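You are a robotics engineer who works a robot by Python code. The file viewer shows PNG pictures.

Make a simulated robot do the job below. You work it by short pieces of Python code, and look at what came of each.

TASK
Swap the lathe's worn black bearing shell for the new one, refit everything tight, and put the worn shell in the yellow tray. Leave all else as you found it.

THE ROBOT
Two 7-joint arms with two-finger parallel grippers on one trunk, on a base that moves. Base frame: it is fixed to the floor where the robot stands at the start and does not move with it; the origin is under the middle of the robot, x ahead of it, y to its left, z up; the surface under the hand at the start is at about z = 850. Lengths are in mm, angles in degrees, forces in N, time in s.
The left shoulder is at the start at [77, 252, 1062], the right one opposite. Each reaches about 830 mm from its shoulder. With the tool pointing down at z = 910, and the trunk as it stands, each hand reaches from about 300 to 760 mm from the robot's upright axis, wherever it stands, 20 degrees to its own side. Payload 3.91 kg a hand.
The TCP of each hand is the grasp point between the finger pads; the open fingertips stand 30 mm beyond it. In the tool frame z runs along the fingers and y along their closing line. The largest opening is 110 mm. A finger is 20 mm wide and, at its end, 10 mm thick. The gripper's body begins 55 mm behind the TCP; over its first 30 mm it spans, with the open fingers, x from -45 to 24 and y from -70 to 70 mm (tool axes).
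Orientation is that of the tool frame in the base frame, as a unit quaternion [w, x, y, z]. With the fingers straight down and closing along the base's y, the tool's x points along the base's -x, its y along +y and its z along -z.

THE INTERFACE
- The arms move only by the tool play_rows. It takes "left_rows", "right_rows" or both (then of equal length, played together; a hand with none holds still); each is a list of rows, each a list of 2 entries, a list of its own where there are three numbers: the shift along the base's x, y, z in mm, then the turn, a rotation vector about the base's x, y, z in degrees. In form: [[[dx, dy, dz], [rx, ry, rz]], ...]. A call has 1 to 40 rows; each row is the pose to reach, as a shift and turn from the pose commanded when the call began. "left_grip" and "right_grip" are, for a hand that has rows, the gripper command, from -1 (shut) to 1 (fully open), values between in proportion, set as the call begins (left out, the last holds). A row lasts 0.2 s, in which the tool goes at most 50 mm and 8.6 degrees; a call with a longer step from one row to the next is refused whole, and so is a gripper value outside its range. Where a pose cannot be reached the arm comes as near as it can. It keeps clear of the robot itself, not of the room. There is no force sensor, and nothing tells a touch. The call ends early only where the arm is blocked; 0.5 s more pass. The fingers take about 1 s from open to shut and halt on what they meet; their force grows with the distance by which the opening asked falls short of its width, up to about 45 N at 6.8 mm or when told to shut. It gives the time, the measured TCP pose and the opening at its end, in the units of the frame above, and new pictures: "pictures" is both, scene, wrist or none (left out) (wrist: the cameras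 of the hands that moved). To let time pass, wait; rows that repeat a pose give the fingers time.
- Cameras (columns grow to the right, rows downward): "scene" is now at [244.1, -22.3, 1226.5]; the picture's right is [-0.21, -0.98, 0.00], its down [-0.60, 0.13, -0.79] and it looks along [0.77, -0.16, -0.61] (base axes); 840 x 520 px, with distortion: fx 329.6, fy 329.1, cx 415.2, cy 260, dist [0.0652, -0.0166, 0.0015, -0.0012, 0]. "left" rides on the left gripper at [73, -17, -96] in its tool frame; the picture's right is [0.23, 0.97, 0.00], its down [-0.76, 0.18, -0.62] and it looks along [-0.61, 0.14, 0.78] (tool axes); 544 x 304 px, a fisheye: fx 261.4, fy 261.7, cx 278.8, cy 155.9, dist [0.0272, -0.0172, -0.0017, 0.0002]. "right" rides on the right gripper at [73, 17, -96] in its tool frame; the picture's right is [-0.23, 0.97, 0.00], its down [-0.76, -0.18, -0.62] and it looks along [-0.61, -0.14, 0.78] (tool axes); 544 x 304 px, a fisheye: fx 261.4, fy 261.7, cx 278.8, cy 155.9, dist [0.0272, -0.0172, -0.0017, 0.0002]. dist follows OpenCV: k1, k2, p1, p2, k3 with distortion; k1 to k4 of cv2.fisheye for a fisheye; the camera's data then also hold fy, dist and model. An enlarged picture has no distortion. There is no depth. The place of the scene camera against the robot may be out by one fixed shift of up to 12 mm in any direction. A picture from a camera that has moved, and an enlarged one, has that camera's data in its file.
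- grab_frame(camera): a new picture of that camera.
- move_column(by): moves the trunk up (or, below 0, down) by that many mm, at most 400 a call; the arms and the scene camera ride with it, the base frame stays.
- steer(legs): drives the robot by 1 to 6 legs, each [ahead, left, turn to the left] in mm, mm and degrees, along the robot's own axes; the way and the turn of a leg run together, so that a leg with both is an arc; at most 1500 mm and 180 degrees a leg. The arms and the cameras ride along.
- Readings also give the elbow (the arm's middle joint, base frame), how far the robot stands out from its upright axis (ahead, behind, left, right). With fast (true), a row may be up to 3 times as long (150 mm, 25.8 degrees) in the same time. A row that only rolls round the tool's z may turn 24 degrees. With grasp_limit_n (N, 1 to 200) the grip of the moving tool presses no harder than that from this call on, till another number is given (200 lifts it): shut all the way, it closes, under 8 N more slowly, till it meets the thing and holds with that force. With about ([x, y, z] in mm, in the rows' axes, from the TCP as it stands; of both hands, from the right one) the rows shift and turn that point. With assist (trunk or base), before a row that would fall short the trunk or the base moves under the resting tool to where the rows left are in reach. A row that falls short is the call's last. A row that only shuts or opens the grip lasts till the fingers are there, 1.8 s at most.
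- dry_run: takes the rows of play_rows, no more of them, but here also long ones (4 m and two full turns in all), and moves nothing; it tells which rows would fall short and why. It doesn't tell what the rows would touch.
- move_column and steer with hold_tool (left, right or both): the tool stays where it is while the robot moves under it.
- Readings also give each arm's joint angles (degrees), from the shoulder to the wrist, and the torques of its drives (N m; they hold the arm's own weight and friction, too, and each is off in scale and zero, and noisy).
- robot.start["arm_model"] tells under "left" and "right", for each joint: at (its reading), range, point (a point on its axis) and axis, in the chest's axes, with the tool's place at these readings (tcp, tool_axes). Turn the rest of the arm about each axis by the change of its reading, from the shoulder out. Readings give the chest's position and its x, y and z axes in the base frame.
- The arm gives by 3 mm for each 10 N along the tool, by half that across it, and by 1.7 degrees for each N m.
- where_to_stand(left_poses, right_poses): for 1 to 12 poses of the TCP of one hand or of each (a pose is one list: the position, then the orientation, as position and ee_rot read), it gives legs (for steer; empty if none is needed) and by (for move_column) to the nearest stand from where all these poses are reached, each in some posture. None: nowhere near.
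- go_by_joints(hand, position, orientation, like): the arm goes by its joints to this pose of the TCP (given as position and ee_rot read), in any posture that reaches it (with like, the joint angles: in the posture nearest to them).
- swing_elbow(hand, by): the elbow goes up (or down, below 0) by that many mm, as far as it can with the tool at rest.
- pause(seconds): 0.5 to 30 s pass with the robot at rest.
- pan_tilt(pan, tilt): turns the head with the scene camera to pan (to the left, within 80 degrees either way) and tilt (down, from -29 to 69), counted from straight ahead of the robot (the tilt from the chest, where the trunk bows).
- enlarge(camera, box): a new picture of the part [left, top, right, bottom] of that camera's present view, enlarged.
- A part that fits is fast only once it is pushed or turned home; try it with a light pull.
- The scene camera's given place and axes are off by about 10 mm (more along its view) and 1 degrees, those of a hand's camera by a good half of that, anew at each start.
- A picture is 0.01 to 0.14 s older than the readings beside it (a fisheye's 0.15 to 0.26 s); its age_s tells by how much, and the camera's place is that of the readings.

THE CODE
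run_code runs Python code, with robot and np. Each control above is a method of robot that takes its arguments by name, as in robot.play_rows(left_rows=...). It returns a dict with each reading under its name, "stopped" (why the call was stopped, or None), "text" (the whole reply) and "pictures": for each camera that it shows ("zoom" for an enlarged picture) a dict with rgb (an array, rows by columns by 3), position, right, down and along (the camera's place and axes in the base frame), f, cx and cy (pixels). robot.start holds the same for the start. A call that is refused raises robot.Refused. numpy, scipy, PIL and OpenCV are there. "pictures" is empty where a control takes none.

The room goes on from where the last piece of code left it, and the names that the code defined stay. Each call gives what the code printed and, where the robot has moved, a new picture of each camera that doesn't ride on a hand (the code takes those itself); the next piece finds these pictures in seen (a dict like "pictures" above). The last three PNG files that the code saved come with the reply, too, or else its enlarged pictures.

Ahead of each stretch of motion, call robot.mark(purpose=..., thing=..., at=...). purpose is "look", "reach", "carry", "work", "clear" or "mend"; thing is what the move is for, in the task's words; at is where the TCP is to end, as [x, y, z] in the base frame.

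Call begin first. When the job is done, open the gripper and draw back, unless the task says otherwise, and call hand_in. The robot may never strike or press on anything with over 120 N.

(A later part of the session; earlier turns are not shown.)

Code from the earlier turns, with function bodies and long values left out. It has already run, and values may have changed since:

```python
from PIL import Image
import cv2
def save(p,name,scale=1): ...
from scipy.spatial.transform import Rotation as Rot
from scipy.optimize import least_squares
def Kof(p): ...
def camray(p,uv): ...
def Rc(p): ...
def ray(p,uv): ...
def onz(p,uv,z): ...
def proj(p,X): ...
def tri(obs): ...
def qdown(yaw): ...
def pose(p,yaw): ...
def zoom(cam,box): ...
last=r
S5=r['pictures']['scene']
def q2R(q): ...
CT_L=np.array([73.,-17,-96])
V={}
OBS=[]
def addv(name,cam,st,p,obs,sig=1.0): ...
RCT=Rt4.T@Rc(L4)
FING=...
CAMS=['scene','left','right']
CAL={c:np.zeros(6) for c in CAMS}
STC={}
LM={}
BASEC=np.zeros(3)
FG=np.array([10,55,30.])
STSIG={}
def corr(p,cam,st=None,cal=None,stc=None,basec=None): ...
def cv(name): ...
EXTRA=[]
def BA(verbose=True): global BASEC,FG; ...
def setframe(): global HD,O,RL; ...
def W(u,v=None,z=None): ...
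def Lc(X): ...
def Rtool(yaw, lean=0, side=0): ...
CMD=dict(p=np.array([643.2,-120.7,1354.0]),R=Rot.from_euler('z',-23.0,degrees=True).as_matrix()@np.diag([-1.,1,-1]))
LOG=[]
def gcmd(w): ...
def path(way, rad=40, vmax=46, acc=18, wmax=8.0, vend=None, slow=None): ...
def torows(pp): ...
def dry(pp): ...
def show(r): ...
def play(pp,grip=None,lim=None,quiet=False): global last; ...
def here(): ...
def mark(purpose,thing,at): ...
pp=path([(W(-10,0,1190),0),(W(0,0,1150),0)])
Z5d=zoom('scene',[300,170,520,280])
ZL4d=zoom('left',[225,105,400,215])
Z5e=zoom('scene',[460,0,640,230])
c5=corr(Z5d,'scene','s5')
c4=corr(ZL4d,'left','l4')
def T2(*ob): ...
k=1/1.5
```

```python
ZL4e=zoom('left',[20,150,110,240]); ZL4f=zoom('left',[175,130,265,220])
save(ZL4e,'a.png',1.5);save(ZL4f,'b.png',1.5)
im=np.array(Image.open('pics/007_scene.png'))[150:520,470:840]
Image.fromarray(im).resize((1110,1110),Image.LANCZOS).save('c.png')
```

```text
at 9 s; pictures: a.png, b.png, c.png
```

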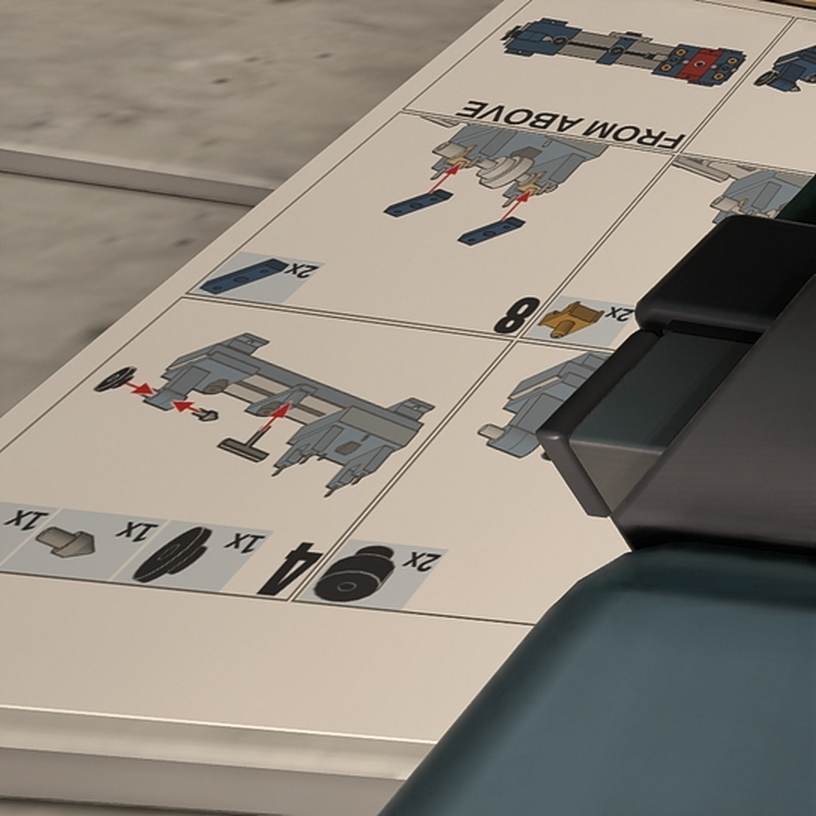

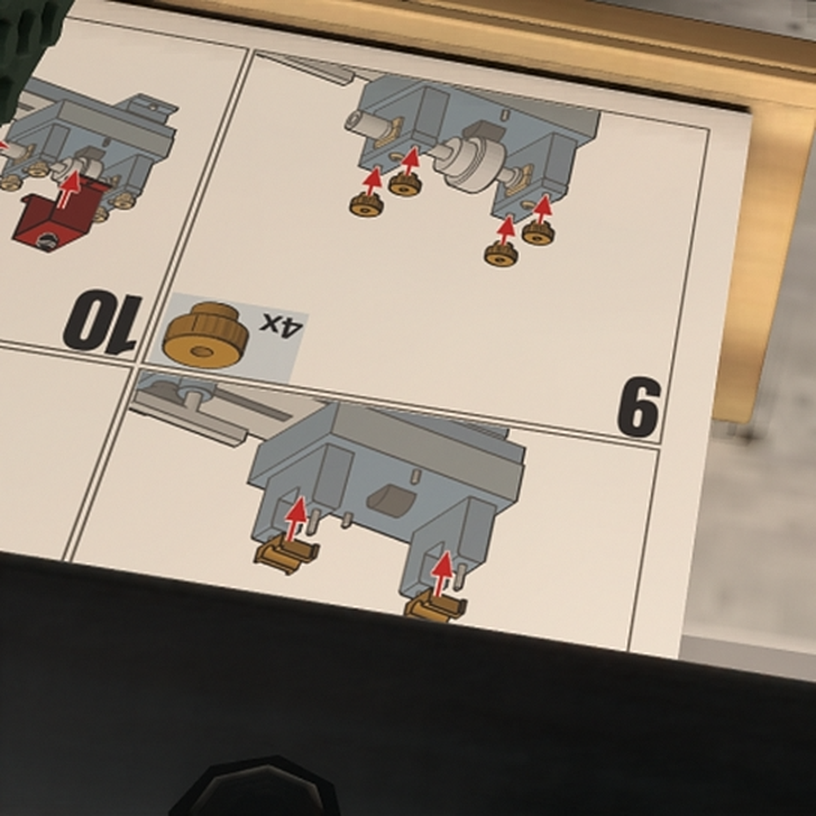

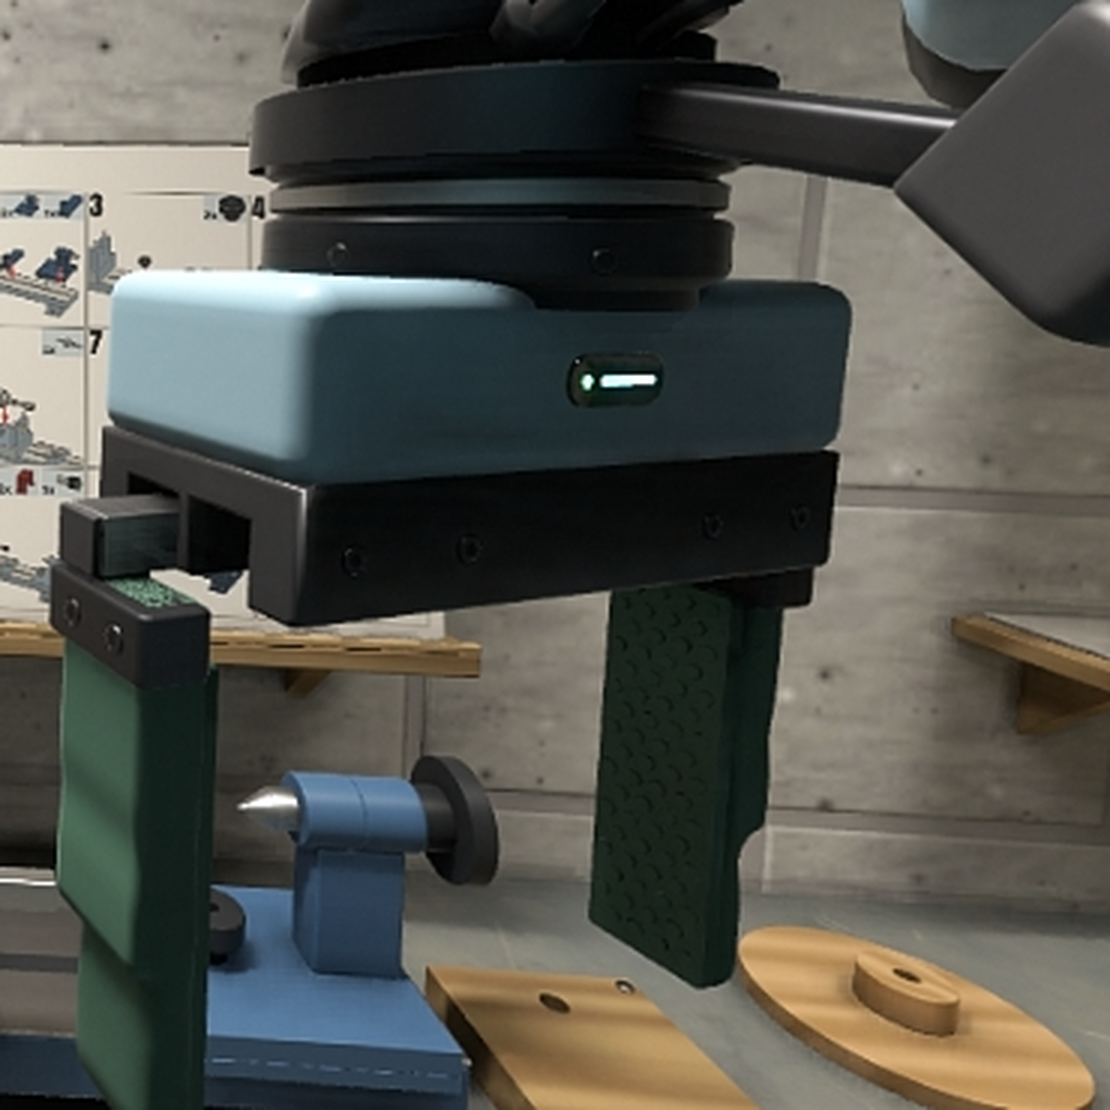

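```python
c5=corr(Z5e,'scene','s5'); c4=corr(ZL4f,'left','l4'); c4e=corr(ZL4e,'left','l4')
print(T2((c5,[304,334]),(c4,np.array([660,447])*k)))
print(T2((c5,[462,361]),(c4,np.array([138,366])*k)))
print(T2((c5,[443,367]),(c4,np.array([202,352])*k)))
print(T2((corr(S5,'scene','s5'),[743,184.5]),(c4e,np.array([680,153])*k)))
print(T2((corr(S5,'scene','s5'),[790,108]),(c4e,np.array([517,341])*k)))
mark('reach','the red guard',W(0,0,1070))
pp=path([(W(-10,0,1200),0),(W(0,0,1140),0)],rad=60)
r=play(pp,grip=56)
def lpic(st):
    p=robot.grab_frame(camera='left')['pictures']['left']; return p
def cmdpic(p):
    # the left camera's place from the commanded pose
    q=dict(p); R=CMD['R']@RCT; q.update(position=CMD['p']+CMD['R']@CT_L,right=R[:,0],down=R[:,1],along=R[:,2]); return q
robot.pause(seconds=0.5) if False else None
L6=lpic('l6'); save(L6,'a.png',2)
```

```text
(array([ 112.55,  -99.37, 1147.55]), [array([ 0.4, -0. ]), array([ 0.9, -0. ])])
(array([ 113.87, -198.87, 1146.07]), [array([ 1.1, -0.2]), array([ 2.3, -0.2])])
(array([ 113.34, -188.81, 1140.3 ]), [array([ 0.5, -0.1]), array([ 1. , -0.1])])
(array([ 111.56, -399.98, 1148.35]), [array([-2. ,  0.5]), array([-3.7,  0.4])])
(array([ 124.79, -396.6 , 1235.91]), [array([ 0.2, -0.1]), array([ 0.5, -0.1])])
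t11.1 stop: None | cmd [   0.    0. 1140.] [0. 0. 0.] | err [ 1.71  1.07 -1.7 ] [ 0.04 -0.23 -0.14] | w 55.8 
    q [ 124.3   31.5  -99.9   83.5  -74.5   91.6 -127.8] tq [12.47 -0.96  7.67 -3.98  0.01 -0.47  0.09]
at 11 s; pictures: scene, a.png
```

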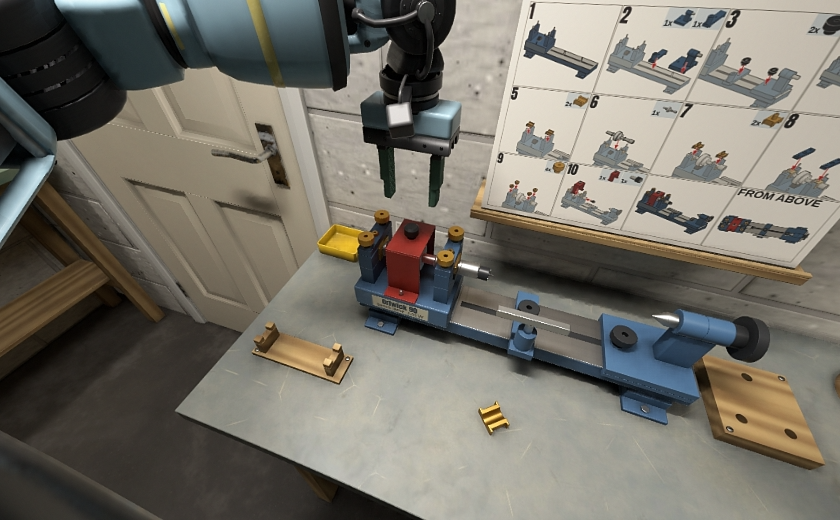

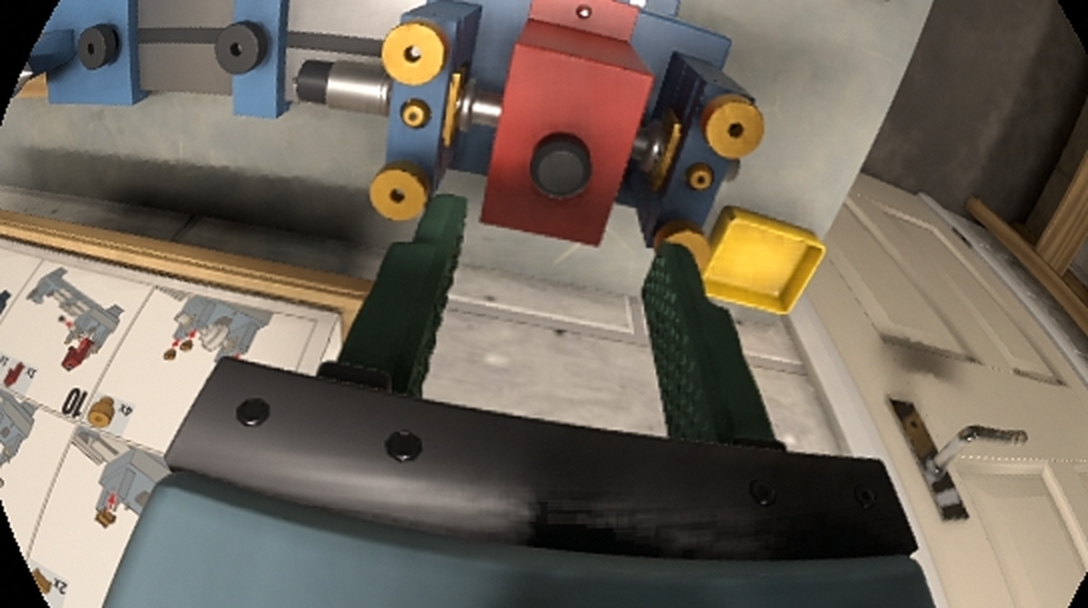

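```python
ZL6a=zoom('left',[175,5,275,115]); ZL6b=zoom('left',[290,30,390,130]); ZL6c=zoom('left',[195,40,365,200]); ZL6d=zoom('left',[30,0,160,60])
Z6a=zoom('scene',[340,80,500,290])
S6=robot.grab_frame(camera='scene')['pictures']['scene']
save(ZL6a,'a.png',1.5);save(ZL6b,'b.png',1.5);save(ZL6c,'c.png',1.5)
print(Lc(L6['position']),Lc(cmdpic(L6)['position']),S6['position'],S5['position'],Rc(S6)-Rc(S5))
print(last['chest position'],last['chest axes'])
```

```text
[ -71.36  -17.55 1236.2 ] [ -73.  -17. 1236.] [ 376.6  -63.2 1388.8] [ 379.3  -64.5 1385.4] [[ 0. -0. -0.]
 [-0. -0.  0.]
 [ 0.  0. -0.]]
[234.0, -39.5, 1229.7] [[0.8854, -0.3757, -0.2736], [0.3906, 0.9206, -0.0001], [0.2519, -0.1068, 0.9618]]
at 11 s; pictures: a.png, b.png, c.png
```

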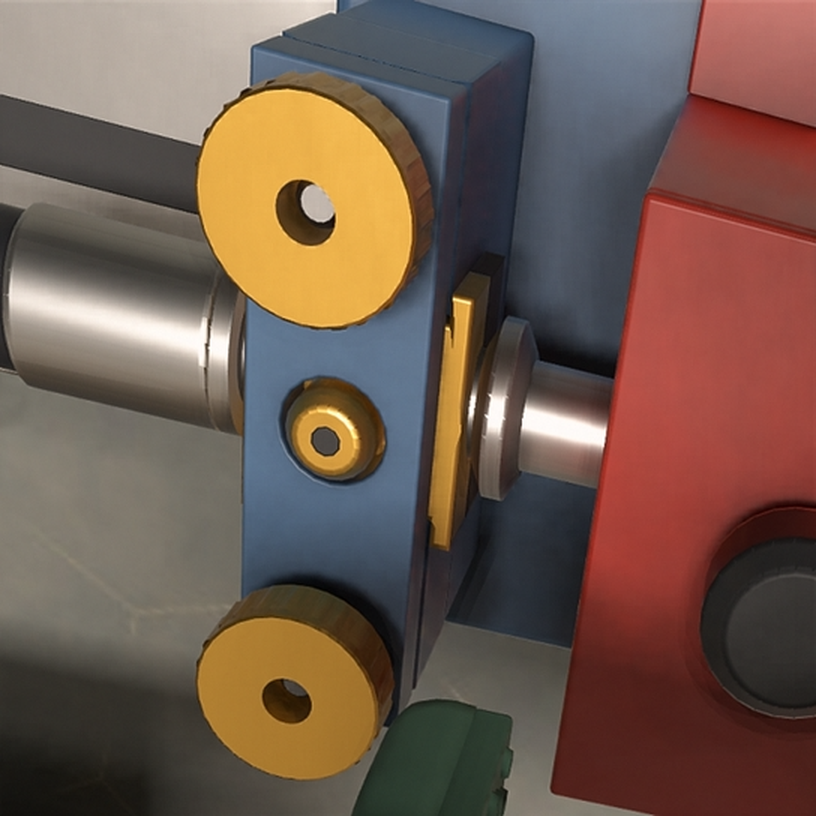

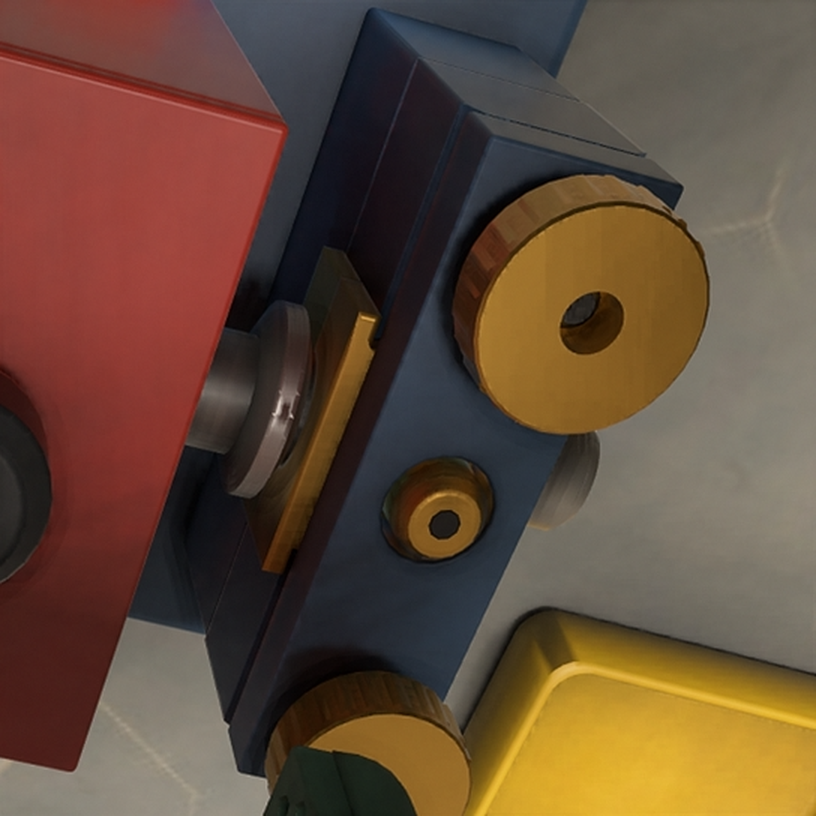

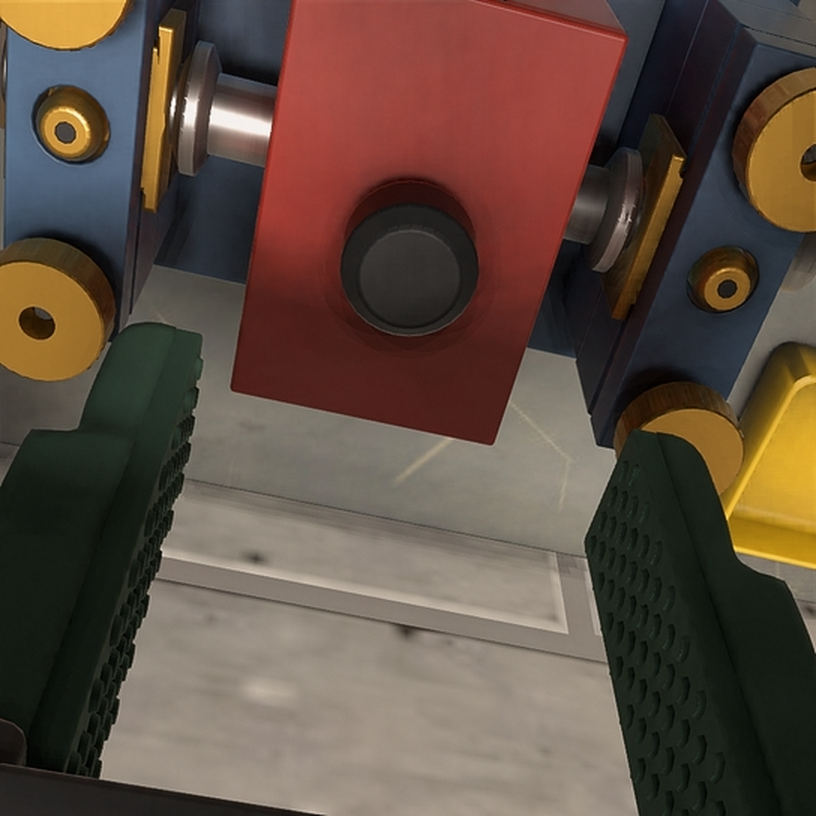

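```python
def sc(d,s=1.5): return {k:(np.array(v)+0.5)/s-0.5 for k,v in d.items()}
addv('ZL6a','left','l6',ZL6a,sc(dict(nRF=[305.5,212.5],nRB=[287,701],oR=[325,440])),0.8)
addv('ZL6b','left','l6',ZL6b,sc(dict(nLF=[591.5,323],oL=[444.5,524],Y1=[768,222])),0.8)
addv('ZL6c','left','l6',ZL6c,sc(dict(gBR=[232,389],gBL=[493,444],nRB=[37.5,322],oR=[65,131],oL=[727.5,289])),0.8)
FING=[(p,uv,sg+(0,)) for p,uv,sg in FING]
dw=(55.8-110.1)/2
FING+=[(ZL6c,np.array([202,334])/1.5,(1,-1,dw)),(ZL6c,np.array([634,430])/1.5,(1,1,dw)),(ZL6c,np.array([584,541])/1.5,(-1,1,dw))]
import inspect
def BA(verbose=True):
    global BASEC,FG
    sts=sorted({V[o[0]][1] for o in OBS}); lms=sorted({o[1] for o in OBS})
    for k in lms:
        if k not in LM:
            ob=[(cv(o[0]),o[2]) for o in OBS if o[1]==k]; LM[k]=tri(ob)[0]
    x0=np.concatenate([CAL[c] for c in CAMS]+[BASEC,FG]+[STC.get(s,np.zeros(6)) for s in sts]+[LM[k] for k in lms])
    byv={}
    for o in OBS: byv.setdefault(o[0],[]).append(o)
    def un(x):
        cal={c:x[6*i:6*i+6] for i,c in enumerate(CAMS)}; b=x[18:21]; fg=x[21:24]
        stc={s:x[24+6*i:30+6*i] for i,s in enumerate(sts)}; o=24+6*len(sts)
        return cal,b,fg,stc,{k:x[o+3*i:o+3*i+3] for i,k in enumerate(lms)}
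    def res(x,det=False):
        cal,b,fg,stc,lm=un(x); out=[]; D={}
        for v,os_ in byv.items():
            cam,st,p=V[v]; q=corr(p,cam,st,cal,stc,b)
            e=proj(q,[lm[o[1]] for o in os_]).reshape(-1,2)-[o[2] for o in os_]
            if det: D[v]={o[1]:np.round(ee,1).tolist() for o,ee in zip(os_,e)}
            out.append((e/np.array([o[3] for o in os_])[:,None]).ravel())
        for i,(p,uv,sg) in enumerate(FING):
            q=dict(p); q.update(position=CT_L,right=RCT[:,0],down=RCT[:,1],along=RCT[:,2]); q=corr(q,'left',None,cal,stc,b)
            e=proj(q,[sg[0]*fg[0],sg[1]*(fg[1]+sg[2]),fg[2]])-uv; out.append(e/(p['f']/700)); D['f%d'%i]=np.round(e,1)
        out.append((fg-[9.8,55.5,30])/[0.5,1,1])
        out+= [cal['scene']/[8,8,10,1,1,1],cal['left']/[4,4,5,.6,.6,.6],cal['right']/[4,4,5,.6,.6,.6],b/[5,5,.3]]
        for s in sts: out.append(stc[s]/STSIG.get(s,[.7,.7,.7,.1,.1,.1]))
        for f in EXTRA: out.append(np.atleast_1d(f(lm)))
        return D if det else np.concatenate(out)
    s=least_squares(res,x0,loss='soft_l1',f_scale=2.0,x_scale='jac',max_nfev=25)
    cal,b,fg,stc,lm=un(s.x); CAL.update(cal); STC.update(stc); LM.update(lm); BASEC=b; FG=fg
    sd=np.sqrt(np.diag(np.linalg.pinv(s.jac.T@s.jac))); scal,sb,sfg,sstc,slm=un(sd)
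    if verbose:
        print('cost',s.cost,len(s.fun)-len(x0))
        for c in CAMS: print(c,CAL[c],'+-',scal[c])
        print('base',b,'fg',fg)
        for st in sts: print(st,stc[st])
        for v,d in res(s.x,True).items():
            if isinstance(d,dict):
                bad={k:e for k,e in d.items() if max(map(abs,e))>1.5}
                if bad: print(v,bad)
            else: print(v,d)
        for k in lms: print(k,Lc(LM[k]),'+-',slm[k])
BA()
q=cv('ZL6c'); 
for z in (1057,1059,1061): print(z,Lc(onz(q,np.array([410,279])/1.5,z)))
```

```text
cost 51.51496645208989 173
scene [ 5.22  8.03  3.4  -0.17 -0.46 -1.05] +- [1.29 1.5  1.29 0.14 0.15 0.1 ]
left [ 0.42 -0.76 -9.75 -0.02 -0.31 -0.44] +- [0.4  0.72 1.06 0.17 0.13 0.09]
right [-4.07  3.67  5.73 -1.13  0.32  0.69] +- [1.87 1.76 1.73 0.21 0.18 0.15]
base [-1.98  0.32  0.03] fg [ 9.91 56.25 29.91]
l0 [-0.01 -0.38  0.24 -0.15 -0.01 -0.02]
l3 [ 0.08  0.21  0.35 -0.02 -0.04  0.03]
l4 [ 0.15 -0.61 -1.15  0.06  0.04 -0.01]
l6 [-0.03  0.43  0.47  0.04 -0.04  0.01]
r0 [-0.15  0.18  0.17  0.04 -0.    0.01]
r4 [ 0.11 -0.41 -0.18 -0.03 -0.01 -0.02]
s1 [-0.06 -0.05  0.07  0.   -0.01 -0.01]
s3 [ 0.09  0.04 -0.05  0.03  0.02 -0.  ]
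s4 [-1.33  0.16  0.1   0.    0.03  0.01]
s5 [ 0.93  0.39 -0.19 -0.01 -0.04  0.01]
Z4b {'Y3': [1.8, -0.0]}
ZL4a {'oL': [-0.1, 2.2]}
ZL4b {'Y2': [0.5, -1.6]}
L0 {'tk': [-0.4, 1.8]}
R0 {'bR': [-0.5, -1.6]}
f0 [0.7 1. ]
f1 [-0.8 -2.7]
f2 [1.2 0.1]
f3 [-0.3 -0.2]
f4 [0.2 0.3]
f5 [-0.8 -1. ]
f6 [0.2 1.6]
Y1 [-10.54 175.08 844.99] +- [1.83 1.39 2.5 ]
Y2 [-103.07  117.69  845.03] +- [1.52 1.2  2.49]
Y3 [-176.85   35.86  844.98] +- [1.32 1.04 2.51]
bL [-58.74  40.2  857.14] +- [1.49 0.98 2.32]
bR [ -59.15 -403.95  857.2 ] +- [1.37 1.71 2.32]
bs [ -57.81 -501.52  873.42] +- [1.53 2.61 3.06]
gBL [  41.84   27.64 1037.08] +- [1.39 0.77 1.86]
gBR [  42.12  -28.27 1036.65] +- [1.26 0.78 1.82]
nLB [  31.92   65.18 1044.36] +- [1.32 0.82 1.68]
nLF [ -30.4    65.09 1044.34] +- [1.04 0.77 1.66]
nRB [  31.88  -65.92 1044.37] +- [1.08 0.79 1.67]
nRF [ -30.68  -65.78 1044.34] +- [0.93 0.71 1.65]
oL [   1.34   65.54 1027.14] +- [1.2 0.8 1.8]
oR [   0.49  -65.98 1028.3 ] +- [1.03 0.76 1.72]
rk [   0.86 -206.93  945.05] +- [1.54 1.25 2.53]
scR [-141.18   66.    852.96] +- [1.43 1.03 2.47]
tip [   1.12 -139.78  996.14] +- [1.23 0.9  1.89]
tk [   0.78 -348.71  942.51] +- [1.29 1.53 2.13]
tt [   0.64 -360.59  996.17] +- [1.18 1.53 1.9 ]
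1057 [   1.51   -0.02 1057.  ]
1059 [   0.65   -0.21 1059.  ]
1061 [  -0.2    -0.41 1061.  ]
at 11 s; pictures: none, as the robot has not moved
```

```python
print('ped foot',T2((cv('ZL6b'),np.array([372,8])/1.5),(cv('Z5a'),[179,395]),(cv('ZL4a'),[381,224])))
print('ped foot',T2((cv('ZL6a'),np.array([534,35])/1.5),(cv('Z5a'),[455,472]),(cv('Z4a'),[590,382])))
GP=np.array([-0.5,-0.2,1070.5])
mark('reach','the red guard',W(GP))
r=play(path([(W(GP),0)],vmax=30,acc=12))
r=play([here()],grip=0)
L7=lpic(0); save(L7,'a.png',2)
ZL7a=zoom('left',[215,90,345,220]);save(ZL7a,'b.png',1.5)
```

```text
ped foot (array([-41.41,  53.78, 947.22]), [array([-1. ,  1.1]), array([-3. , -0.9]), array([-1.7, -0.6])])
ped foot (array([-41.94, -54.03, 948.1 ]), [array([-0.5, -0.1]), array([-1. , -0.3]), array([ 0.7, -0.1])])
t12.6 stop: None | cmd [  -0.5   -0.2 1070.5] [0. 0. 0.] | err [0.65 0.86 0.4 ] [ 0.04 -0.23 -0.14] | w 55.8 
    q [ 120.2   32.5 -103.8   87.   -78.1   84.3 -126.1] tq [13.21  0.7   7.57 -3.61 -0.06 -0.39 -0.01]
t13.3 stop: None | cmd [  -0.5   -0.2 1070.5] [0. 0. 0.] | err [0.54 1.14 0.3 ] [-0.05 -0.36 -0.14] | w 22.8 
    q [ 120.2   32.5 -103.8   87.   -78.1   84.3 -126.1] tq [13.12 -0.26  7.46 -3.89  0.   -0.3   0.  ]
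at 13 s; pictures: scene, a.png, b.png
```

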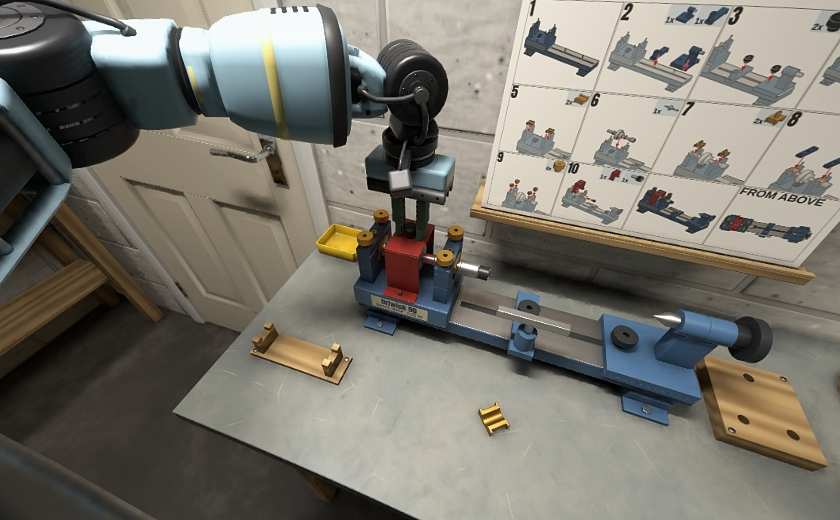

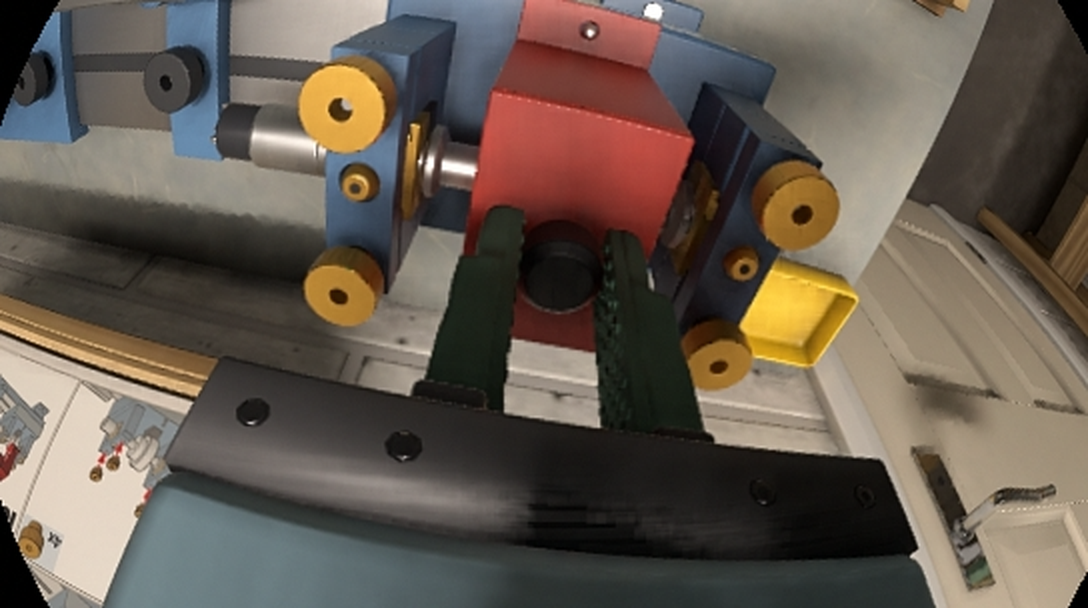

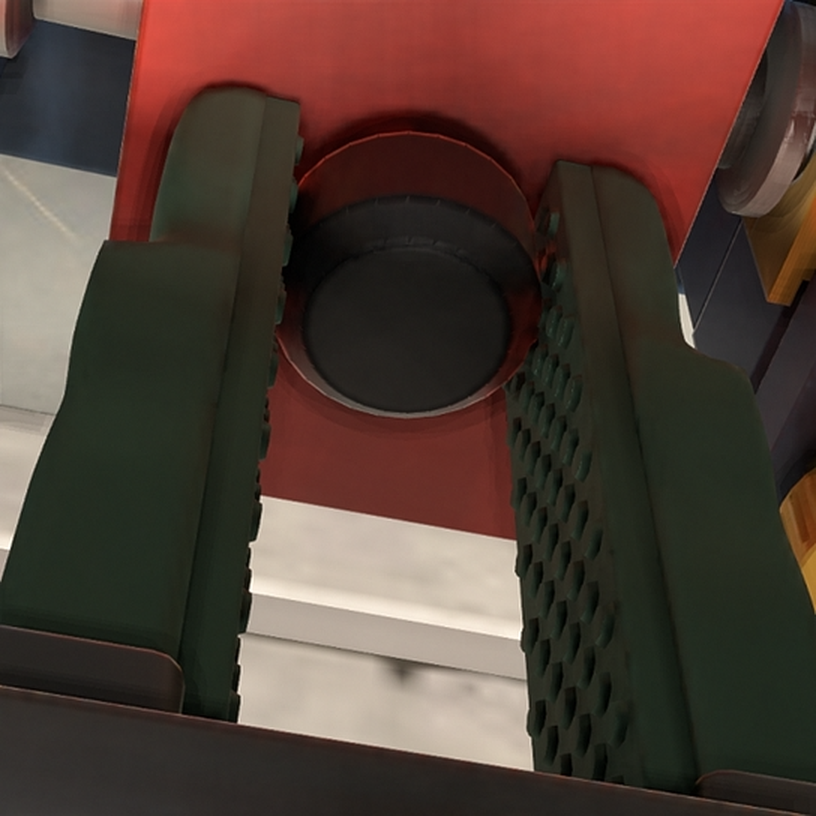

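```python
ZL7b=zoom('left',[130,15,230,170]); ZL7c=zoom('left',[325,60,435,205]); ZL7d=zoom('left',[250,0,350,70])
save(ZL7b,'a.png',1.5);save(ZL7c,'b.png',1.5);save(ZL7d,'c.png',1.5)
print(Lc(L7['position']),Lc(cmdpic(L7)['position']))
```

```text
[ -71.86  -17.1  1166.7 ] [ -73.5  -17.2 1166.5]
at 13 s; pictures: a.png, b.png, c.png
```

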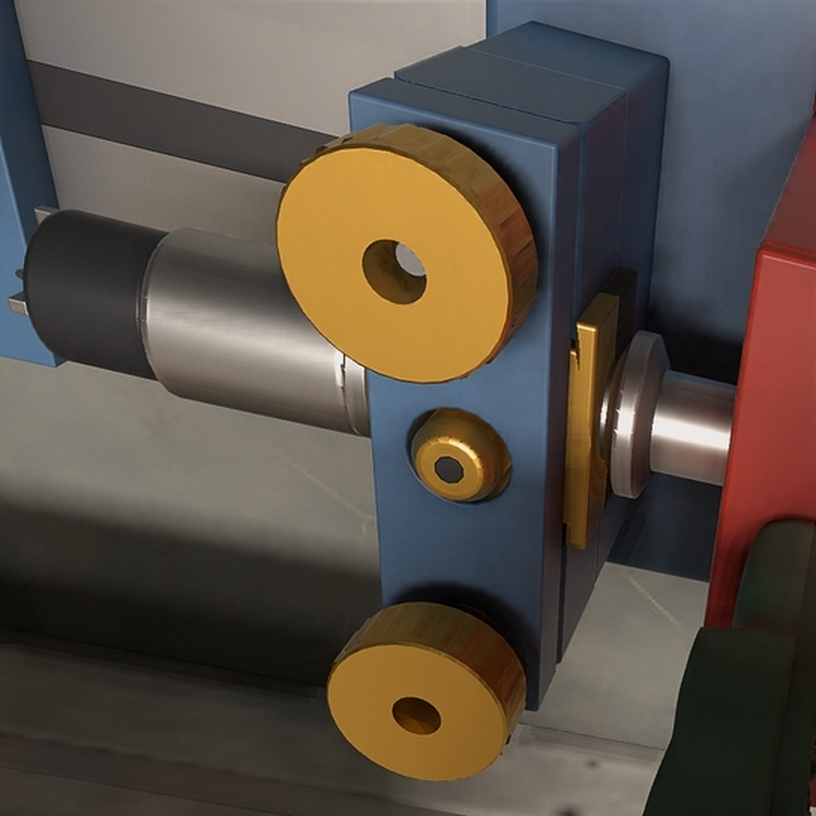

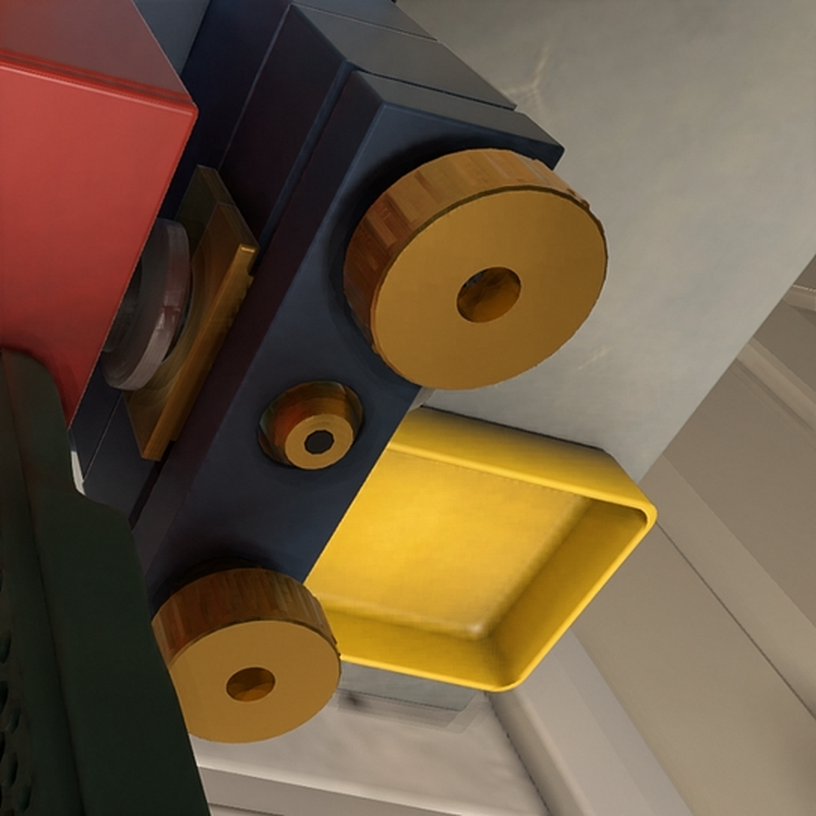

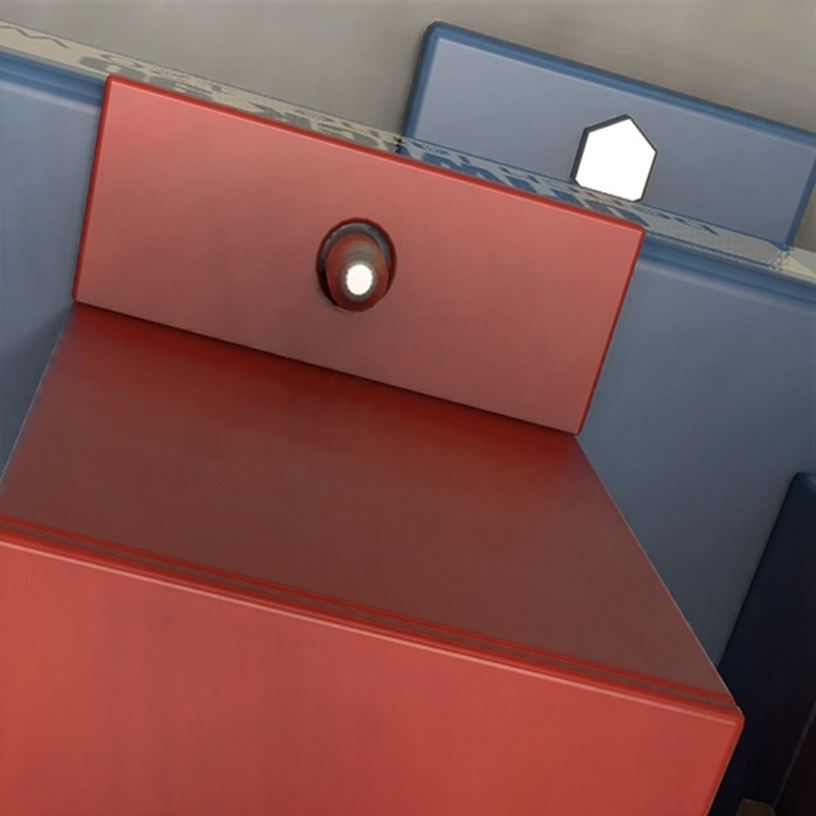

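```python
addv('ZL7b','left','l7',ZL7b,sc(dict(nRF=[394.5,271.5],nRB=[416.5,715.5],oR=[449.5,469.5])),0.8)
addv('ZL7c','left','l7',ZL7c,sc(dict(nLF=[489,294.5],nLB=[250.5,684.5],oL=[318.5,442])),0.8)
addv('ZL7d','left','l7',ZL7d,sc(dict(bL=[616,160],pinF=[358,278])),1.5)
OBS.append(('Z5a','pinF',np.array([303.,425]),1.5));OBS.append(('Z4a','pinF',np.array([425.,410]),1.5));OBS.append(('ZL4a','pinF',np.array([295.,194.5]),1.5))
dw=(22.8-110.1)/2
FING+=[(ZL7a,np.array([300,102])/1.5,(1,-1,dw)),(ZL7a,np.array([556,160])/1.5,(1,1,dw))]
BA()
def actual(name):
    # TCP pose in the lathe frame from a fitted left view
    q=cv(name) if isinstance(name,str) else name
    c=CAL['left']; Rct=RCT@Rot.from_rotvec(np.radians(c[3:])).as_matrix(); ct=CT_L+RCT@c[:3]
    R=Rc(q)@Rct.T; return Lc(q['position']-R@ct),np.degrees(RL.T@Rot.from_matrix(R@CMD['R'].T).as_rotvec())
print(actual('ZL7b'),actual('ZL6a'),actual('ZL4a'),Lc([643.2,-120.7,1354]))
GT=np.array([-55,200,GP[2]-103.2])
pp=path([(W(GP+[0,0,118]),0),(W(GT[0],GT[1],GP[2]+118),0),(W(GT),0)],rad=[14,45],slow=[(0,20,14),(-10,0,6)])
print(len(pp),dry(pp))
```

```text
cost 56.7899997618682 196
scene [ 4.62  7.45  3.69 -0.13 -0.43 -1.06] +- [1.23 1.45 1.2  0.14 0.14 0.1 ]
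left [ 0.59 -0.9  -9.51 -0.06 -0.36 -0.46] +- [0.35 0.68 0.89 0.15 0.12 0.09]
right [-3.01  3.94  5.5  -1.16  0.3   0.69] +- [1.77 1.75 1.64 0.2  0.18 0.15]
base [-1.06 -0.24  0.03] fg [ 9.89 56.16 29.93]
l0 [ 0.01 -0.43  0.29 -0.17 -0.02 -0.02]
l3 [ 0.05  0.2   0.34 -0.02 -0.03  0.03]
l4 [ 0.23 -0.48 -0.76  0.08  0.05 -0.01]
l6 [-0.35  0.3   1.52  0.03 -0.06  0.04]
l7 [ 0.09  0.04 -1.07  0.01 -0.   -0.02]
r0 [-0.14  0.14  0.22  0.03 -0.01  0.01]
r4 [ 0.14 -0.35 -0.23 -0.02 -0.01 -0.01]
s1 [-0.07 -0.    0.04  0.   -0.    0.  ]
s3 [ 0.13  0.07 -0.11  0.02  0.02  0.  ]
s4 [-1.24  0.31  0.18  0.01  0.01  0.01]
s5 [ 1.03  0.16 -0.2  -0.03 -0.04 -0.  ]
Z4b {'Y1': [0.2, -1.6], 'Y3': [1.8, -0.0]}
ZL4a {'oL': [-0.0, 2.3]}
ZL4b {'Y2': [0.5, -1.6]}
L0 {'tk': [-0.5, 1.8]}
f0 [0.6 1. ]
f1 [-0.8 -2.8]
f2 [1.2 0.1]
f3 [-0.4 -0.2]
f4 [0.3 0.3]
f5 [-1.  -1.1]
f6 [0.  1.6]
f7 [-0.2  0.6]
f8 [ 0.8 -0.6]
Y1 [-10.66 173.93 847.34] +- [1.41 1.12 2.2 ]
Y2 [-102.94  116.82  847.39] +- [1.2  0.99 2.2 ]
Y3 [-176.46   35.3   847.33] +- [1.05 0.88 2.21]
bL [-59.36  39.25 860.13] +- [1.05 0.75 1.94]
bR [ -59.52 -402.75  860.15] +- [1.14 1.47 1.95]
bs [ -58.09 -500.07  876.05] +- [1.33 2.41 2.8 ]
gBL [  41.35   27.21 1038.78] +- [1.08 0.57 1.64]
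gBR [  41.68  -28.47 1038.3 ] +- [0.97 0.59 1.61]
nLB [  31.64   64.61 1045.97] +- [0.98 0.59 1.47]
nLF [ -30.7    64.51 1045.98] +- [0.74 0.57 1.44]
nRB [  31.46  -66.   1046.03] +- [0.77 0.6  1.45]
nRF [ -30.9   -65.83 1045.96] +- [0.65 0.53 1.43]
oL [   0.99   64.94 1028.96] +- [0.89 0.59 1.57]
oR [   0.27  -66.01 1029.91] +- [0.73 0.58 1.5 ]
pinF [-50.64  -0.84 962.92] +- [0.81 0.59 1.75]
rk [   0.43 -206.57  947.27] +- [1.34 1.09 2.31]
scR [-140.97   65.29  855.37] +- [1.15 0.85 2.17]
tip [   0.64 -139.65  998.16] +- [0.99 0.73 1.65]
tk [   0.27 -347.81  944.83] +- [1.08 1.31 1.87]
tt [   0.16 -359.65  998.2 ] +- [0.99 1.31 1.65]
(array([   1.52,   -0.11, 1069.85]), array([ 0.08, -0.15, -0.17])) (array([   1.6 ,   -0.54, 1142.  ]), array([ 0.07, -0.19, -0.21])) (array([-113.07,  -90.94, 1354.06]), array([ 0.1 , -0.15, -1.44])) [-113.5   -91.37 1354.  ]
16 every row is in reach
at 13 s; pictures: scene
```

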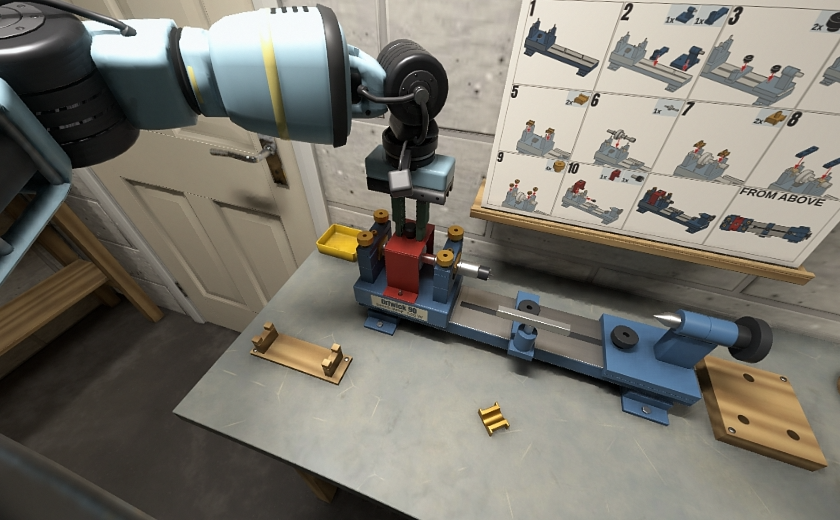

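```python
mark('carry','the red guard',W(GT))
r=play(pp)
L8=lpic(0); save(L8,'a.png',2)
```

```text
t16.8 stop: None | cmd [-55.  200.  967.3] [0. 0. 0.] | err [ 0.28 -0.07  3.3 ] [ 0.06 -0.34 -0.14] | w 22.8 
    q [ 113.    61.8 -109.3   98.9  -89.    76.2 -142.2] tq [ 7.99 -0.43  6.6  -1.88  0.19 -0.57  0.03]
at 17 s; pictures: scene, a.png
```

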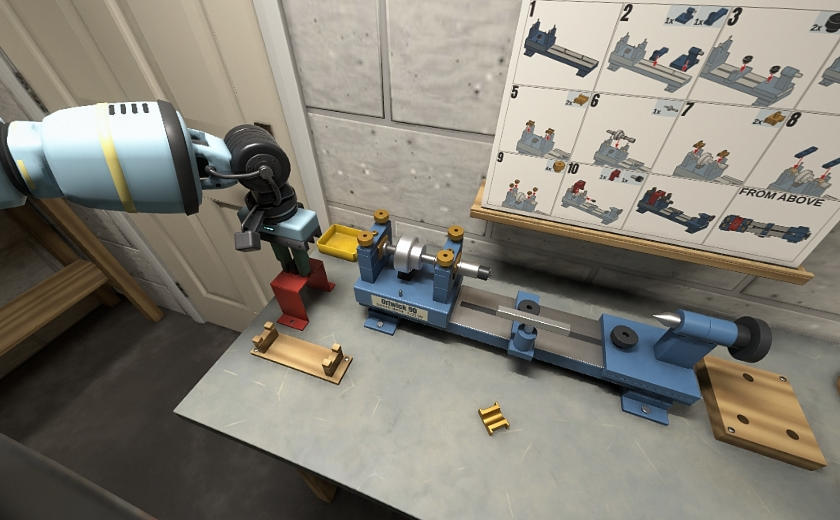

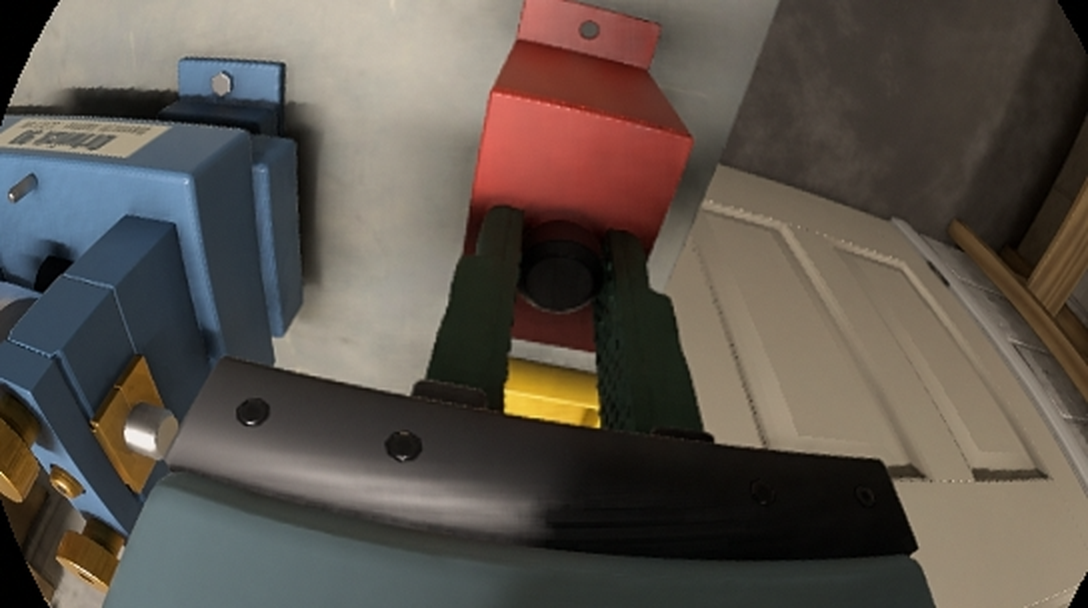

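```python
Z8a=zoom('scene',[350,200,500,310]); ZL8a=zoom('left',[0,15,150,165]); ZL8b=zoom('left',[0,160,110,304])
S8=robot.grab_frame(camera='scene')['pictures']['scene']
print(Lc(L8['position']),Lc(cmdpic(L8)['position']),S8['position'])
def circ(c,r,ax='z',n=90):
    t=np.linspace(0,2*np.pi,n); c=np.array(c,float)
    if ax=='z': return c+np.c_[r*np.cos(t),r*np.sin(t),0*t]
    return c+np.c_[r*np.cos(t),0*t,r*np.sin(t)]
def boxl(lo,hi):
    x=[lo,hi];E=[]
    for i in (0,1):
        for j in (0,1):
            E+=[np.array([[lo[0],x[i][1],x[j][2]],[hi[0],x[i][1],x[j][2]]]),np.array([[x[i][0],lo[1],x[j][2]],[x[i][0],hi[1],x[j][2]]]),np.array([[x[i][0],x[j][1],lo[2]],[x[i][0],x[j][1],hi[2]]])]
    return E
def overlay(q,curves,name,s=1.5,col=(0,255,0),base=False):
    im=cv2.resize(q['rgb'],None,fx=s,fy=s,interpolation=cv2.INTER_CUBIC).copy()
    for c in curves:
        c=np.array(c,float); uv=(proj(q,c if base else W(c)).reshape(-1,2)+0.5)*s-0.5
        cv2.polylines(im,[np.round(uv*16).astype(np.int32)],False,col,1,cv2.LINE_AA,4)
    Image.fromarray(im).save(name)
cs=[]
for n in ('nRF','nRB','nLF','nLB'):
    c=Lc(LM[n]); cs+=[circ(c,13.5),circ(c-[0,0,11],14),circ(c-[0,0,20],8)]
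overlay(cv('ZL7b'),cs,'b.png'); overlay(corr(Z8a,'scene'),cs,'a.png',1.5); save(ZL8a,'c.png',1.5)
for n in ('nLF','nLB','nRF','nRB'):
    c=Lc(LM[n]); c[2]=1065
    pp=[np.r_[W(GT[0],GT[1],1100),0,0,0],np.r_[W(c+[0,0,35]),0,0,0],np.r_[W(c),-36,0,0]]+[np.r_[W(c),y,0,0] for y in range(-12,320,24)]
    print(n,dry(pp))
```

```text
[-125.96  182.68 1067.1 ] [-128.   183.  1063.3] [ 377.9  -64.1 1386.5]
nLF left hand would fall short: row 13, 14, 15, 16, 17 (row 13: joint 7 at its end (1 is at the shoulder); short by 0.0 mm and 110.0 degrees; another posture of the arm reaches the last pose; with assist the robot looks for a place from which the rows are in reach)
nLB left hand would fall short: row 13, 14, 15, 16, 17 (row 13: joint 7 at its end (1 is at the shoulder); short by 0.0 mm and 120.0 degrees; another posture of the arm reaches the last pose; with assist the robot looks for a place from which the rows are in reach)
nRF left hand would fall short: row 13, 14, 15, 16, 17 (row 13: joint 7 at its end (1 is at the shoulder); short by 0.0 mm and 98.0 degrees; another posture of the arm reaches the last pose; with assist the robot looks for a place from which the rows are in reach)
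nRB left hand would fall short: row 13, 14, 15, 16, 17 (row 13: joint 7 at its end (1 is at the shoulder); short by 0.0 mm and 110.0 degrees; another posture of the arm reaches the last pose; with assist the robot looks for a place from which the rows are in reach)
at 17 s; pictures: scene, b.png, a.png, c.png
```

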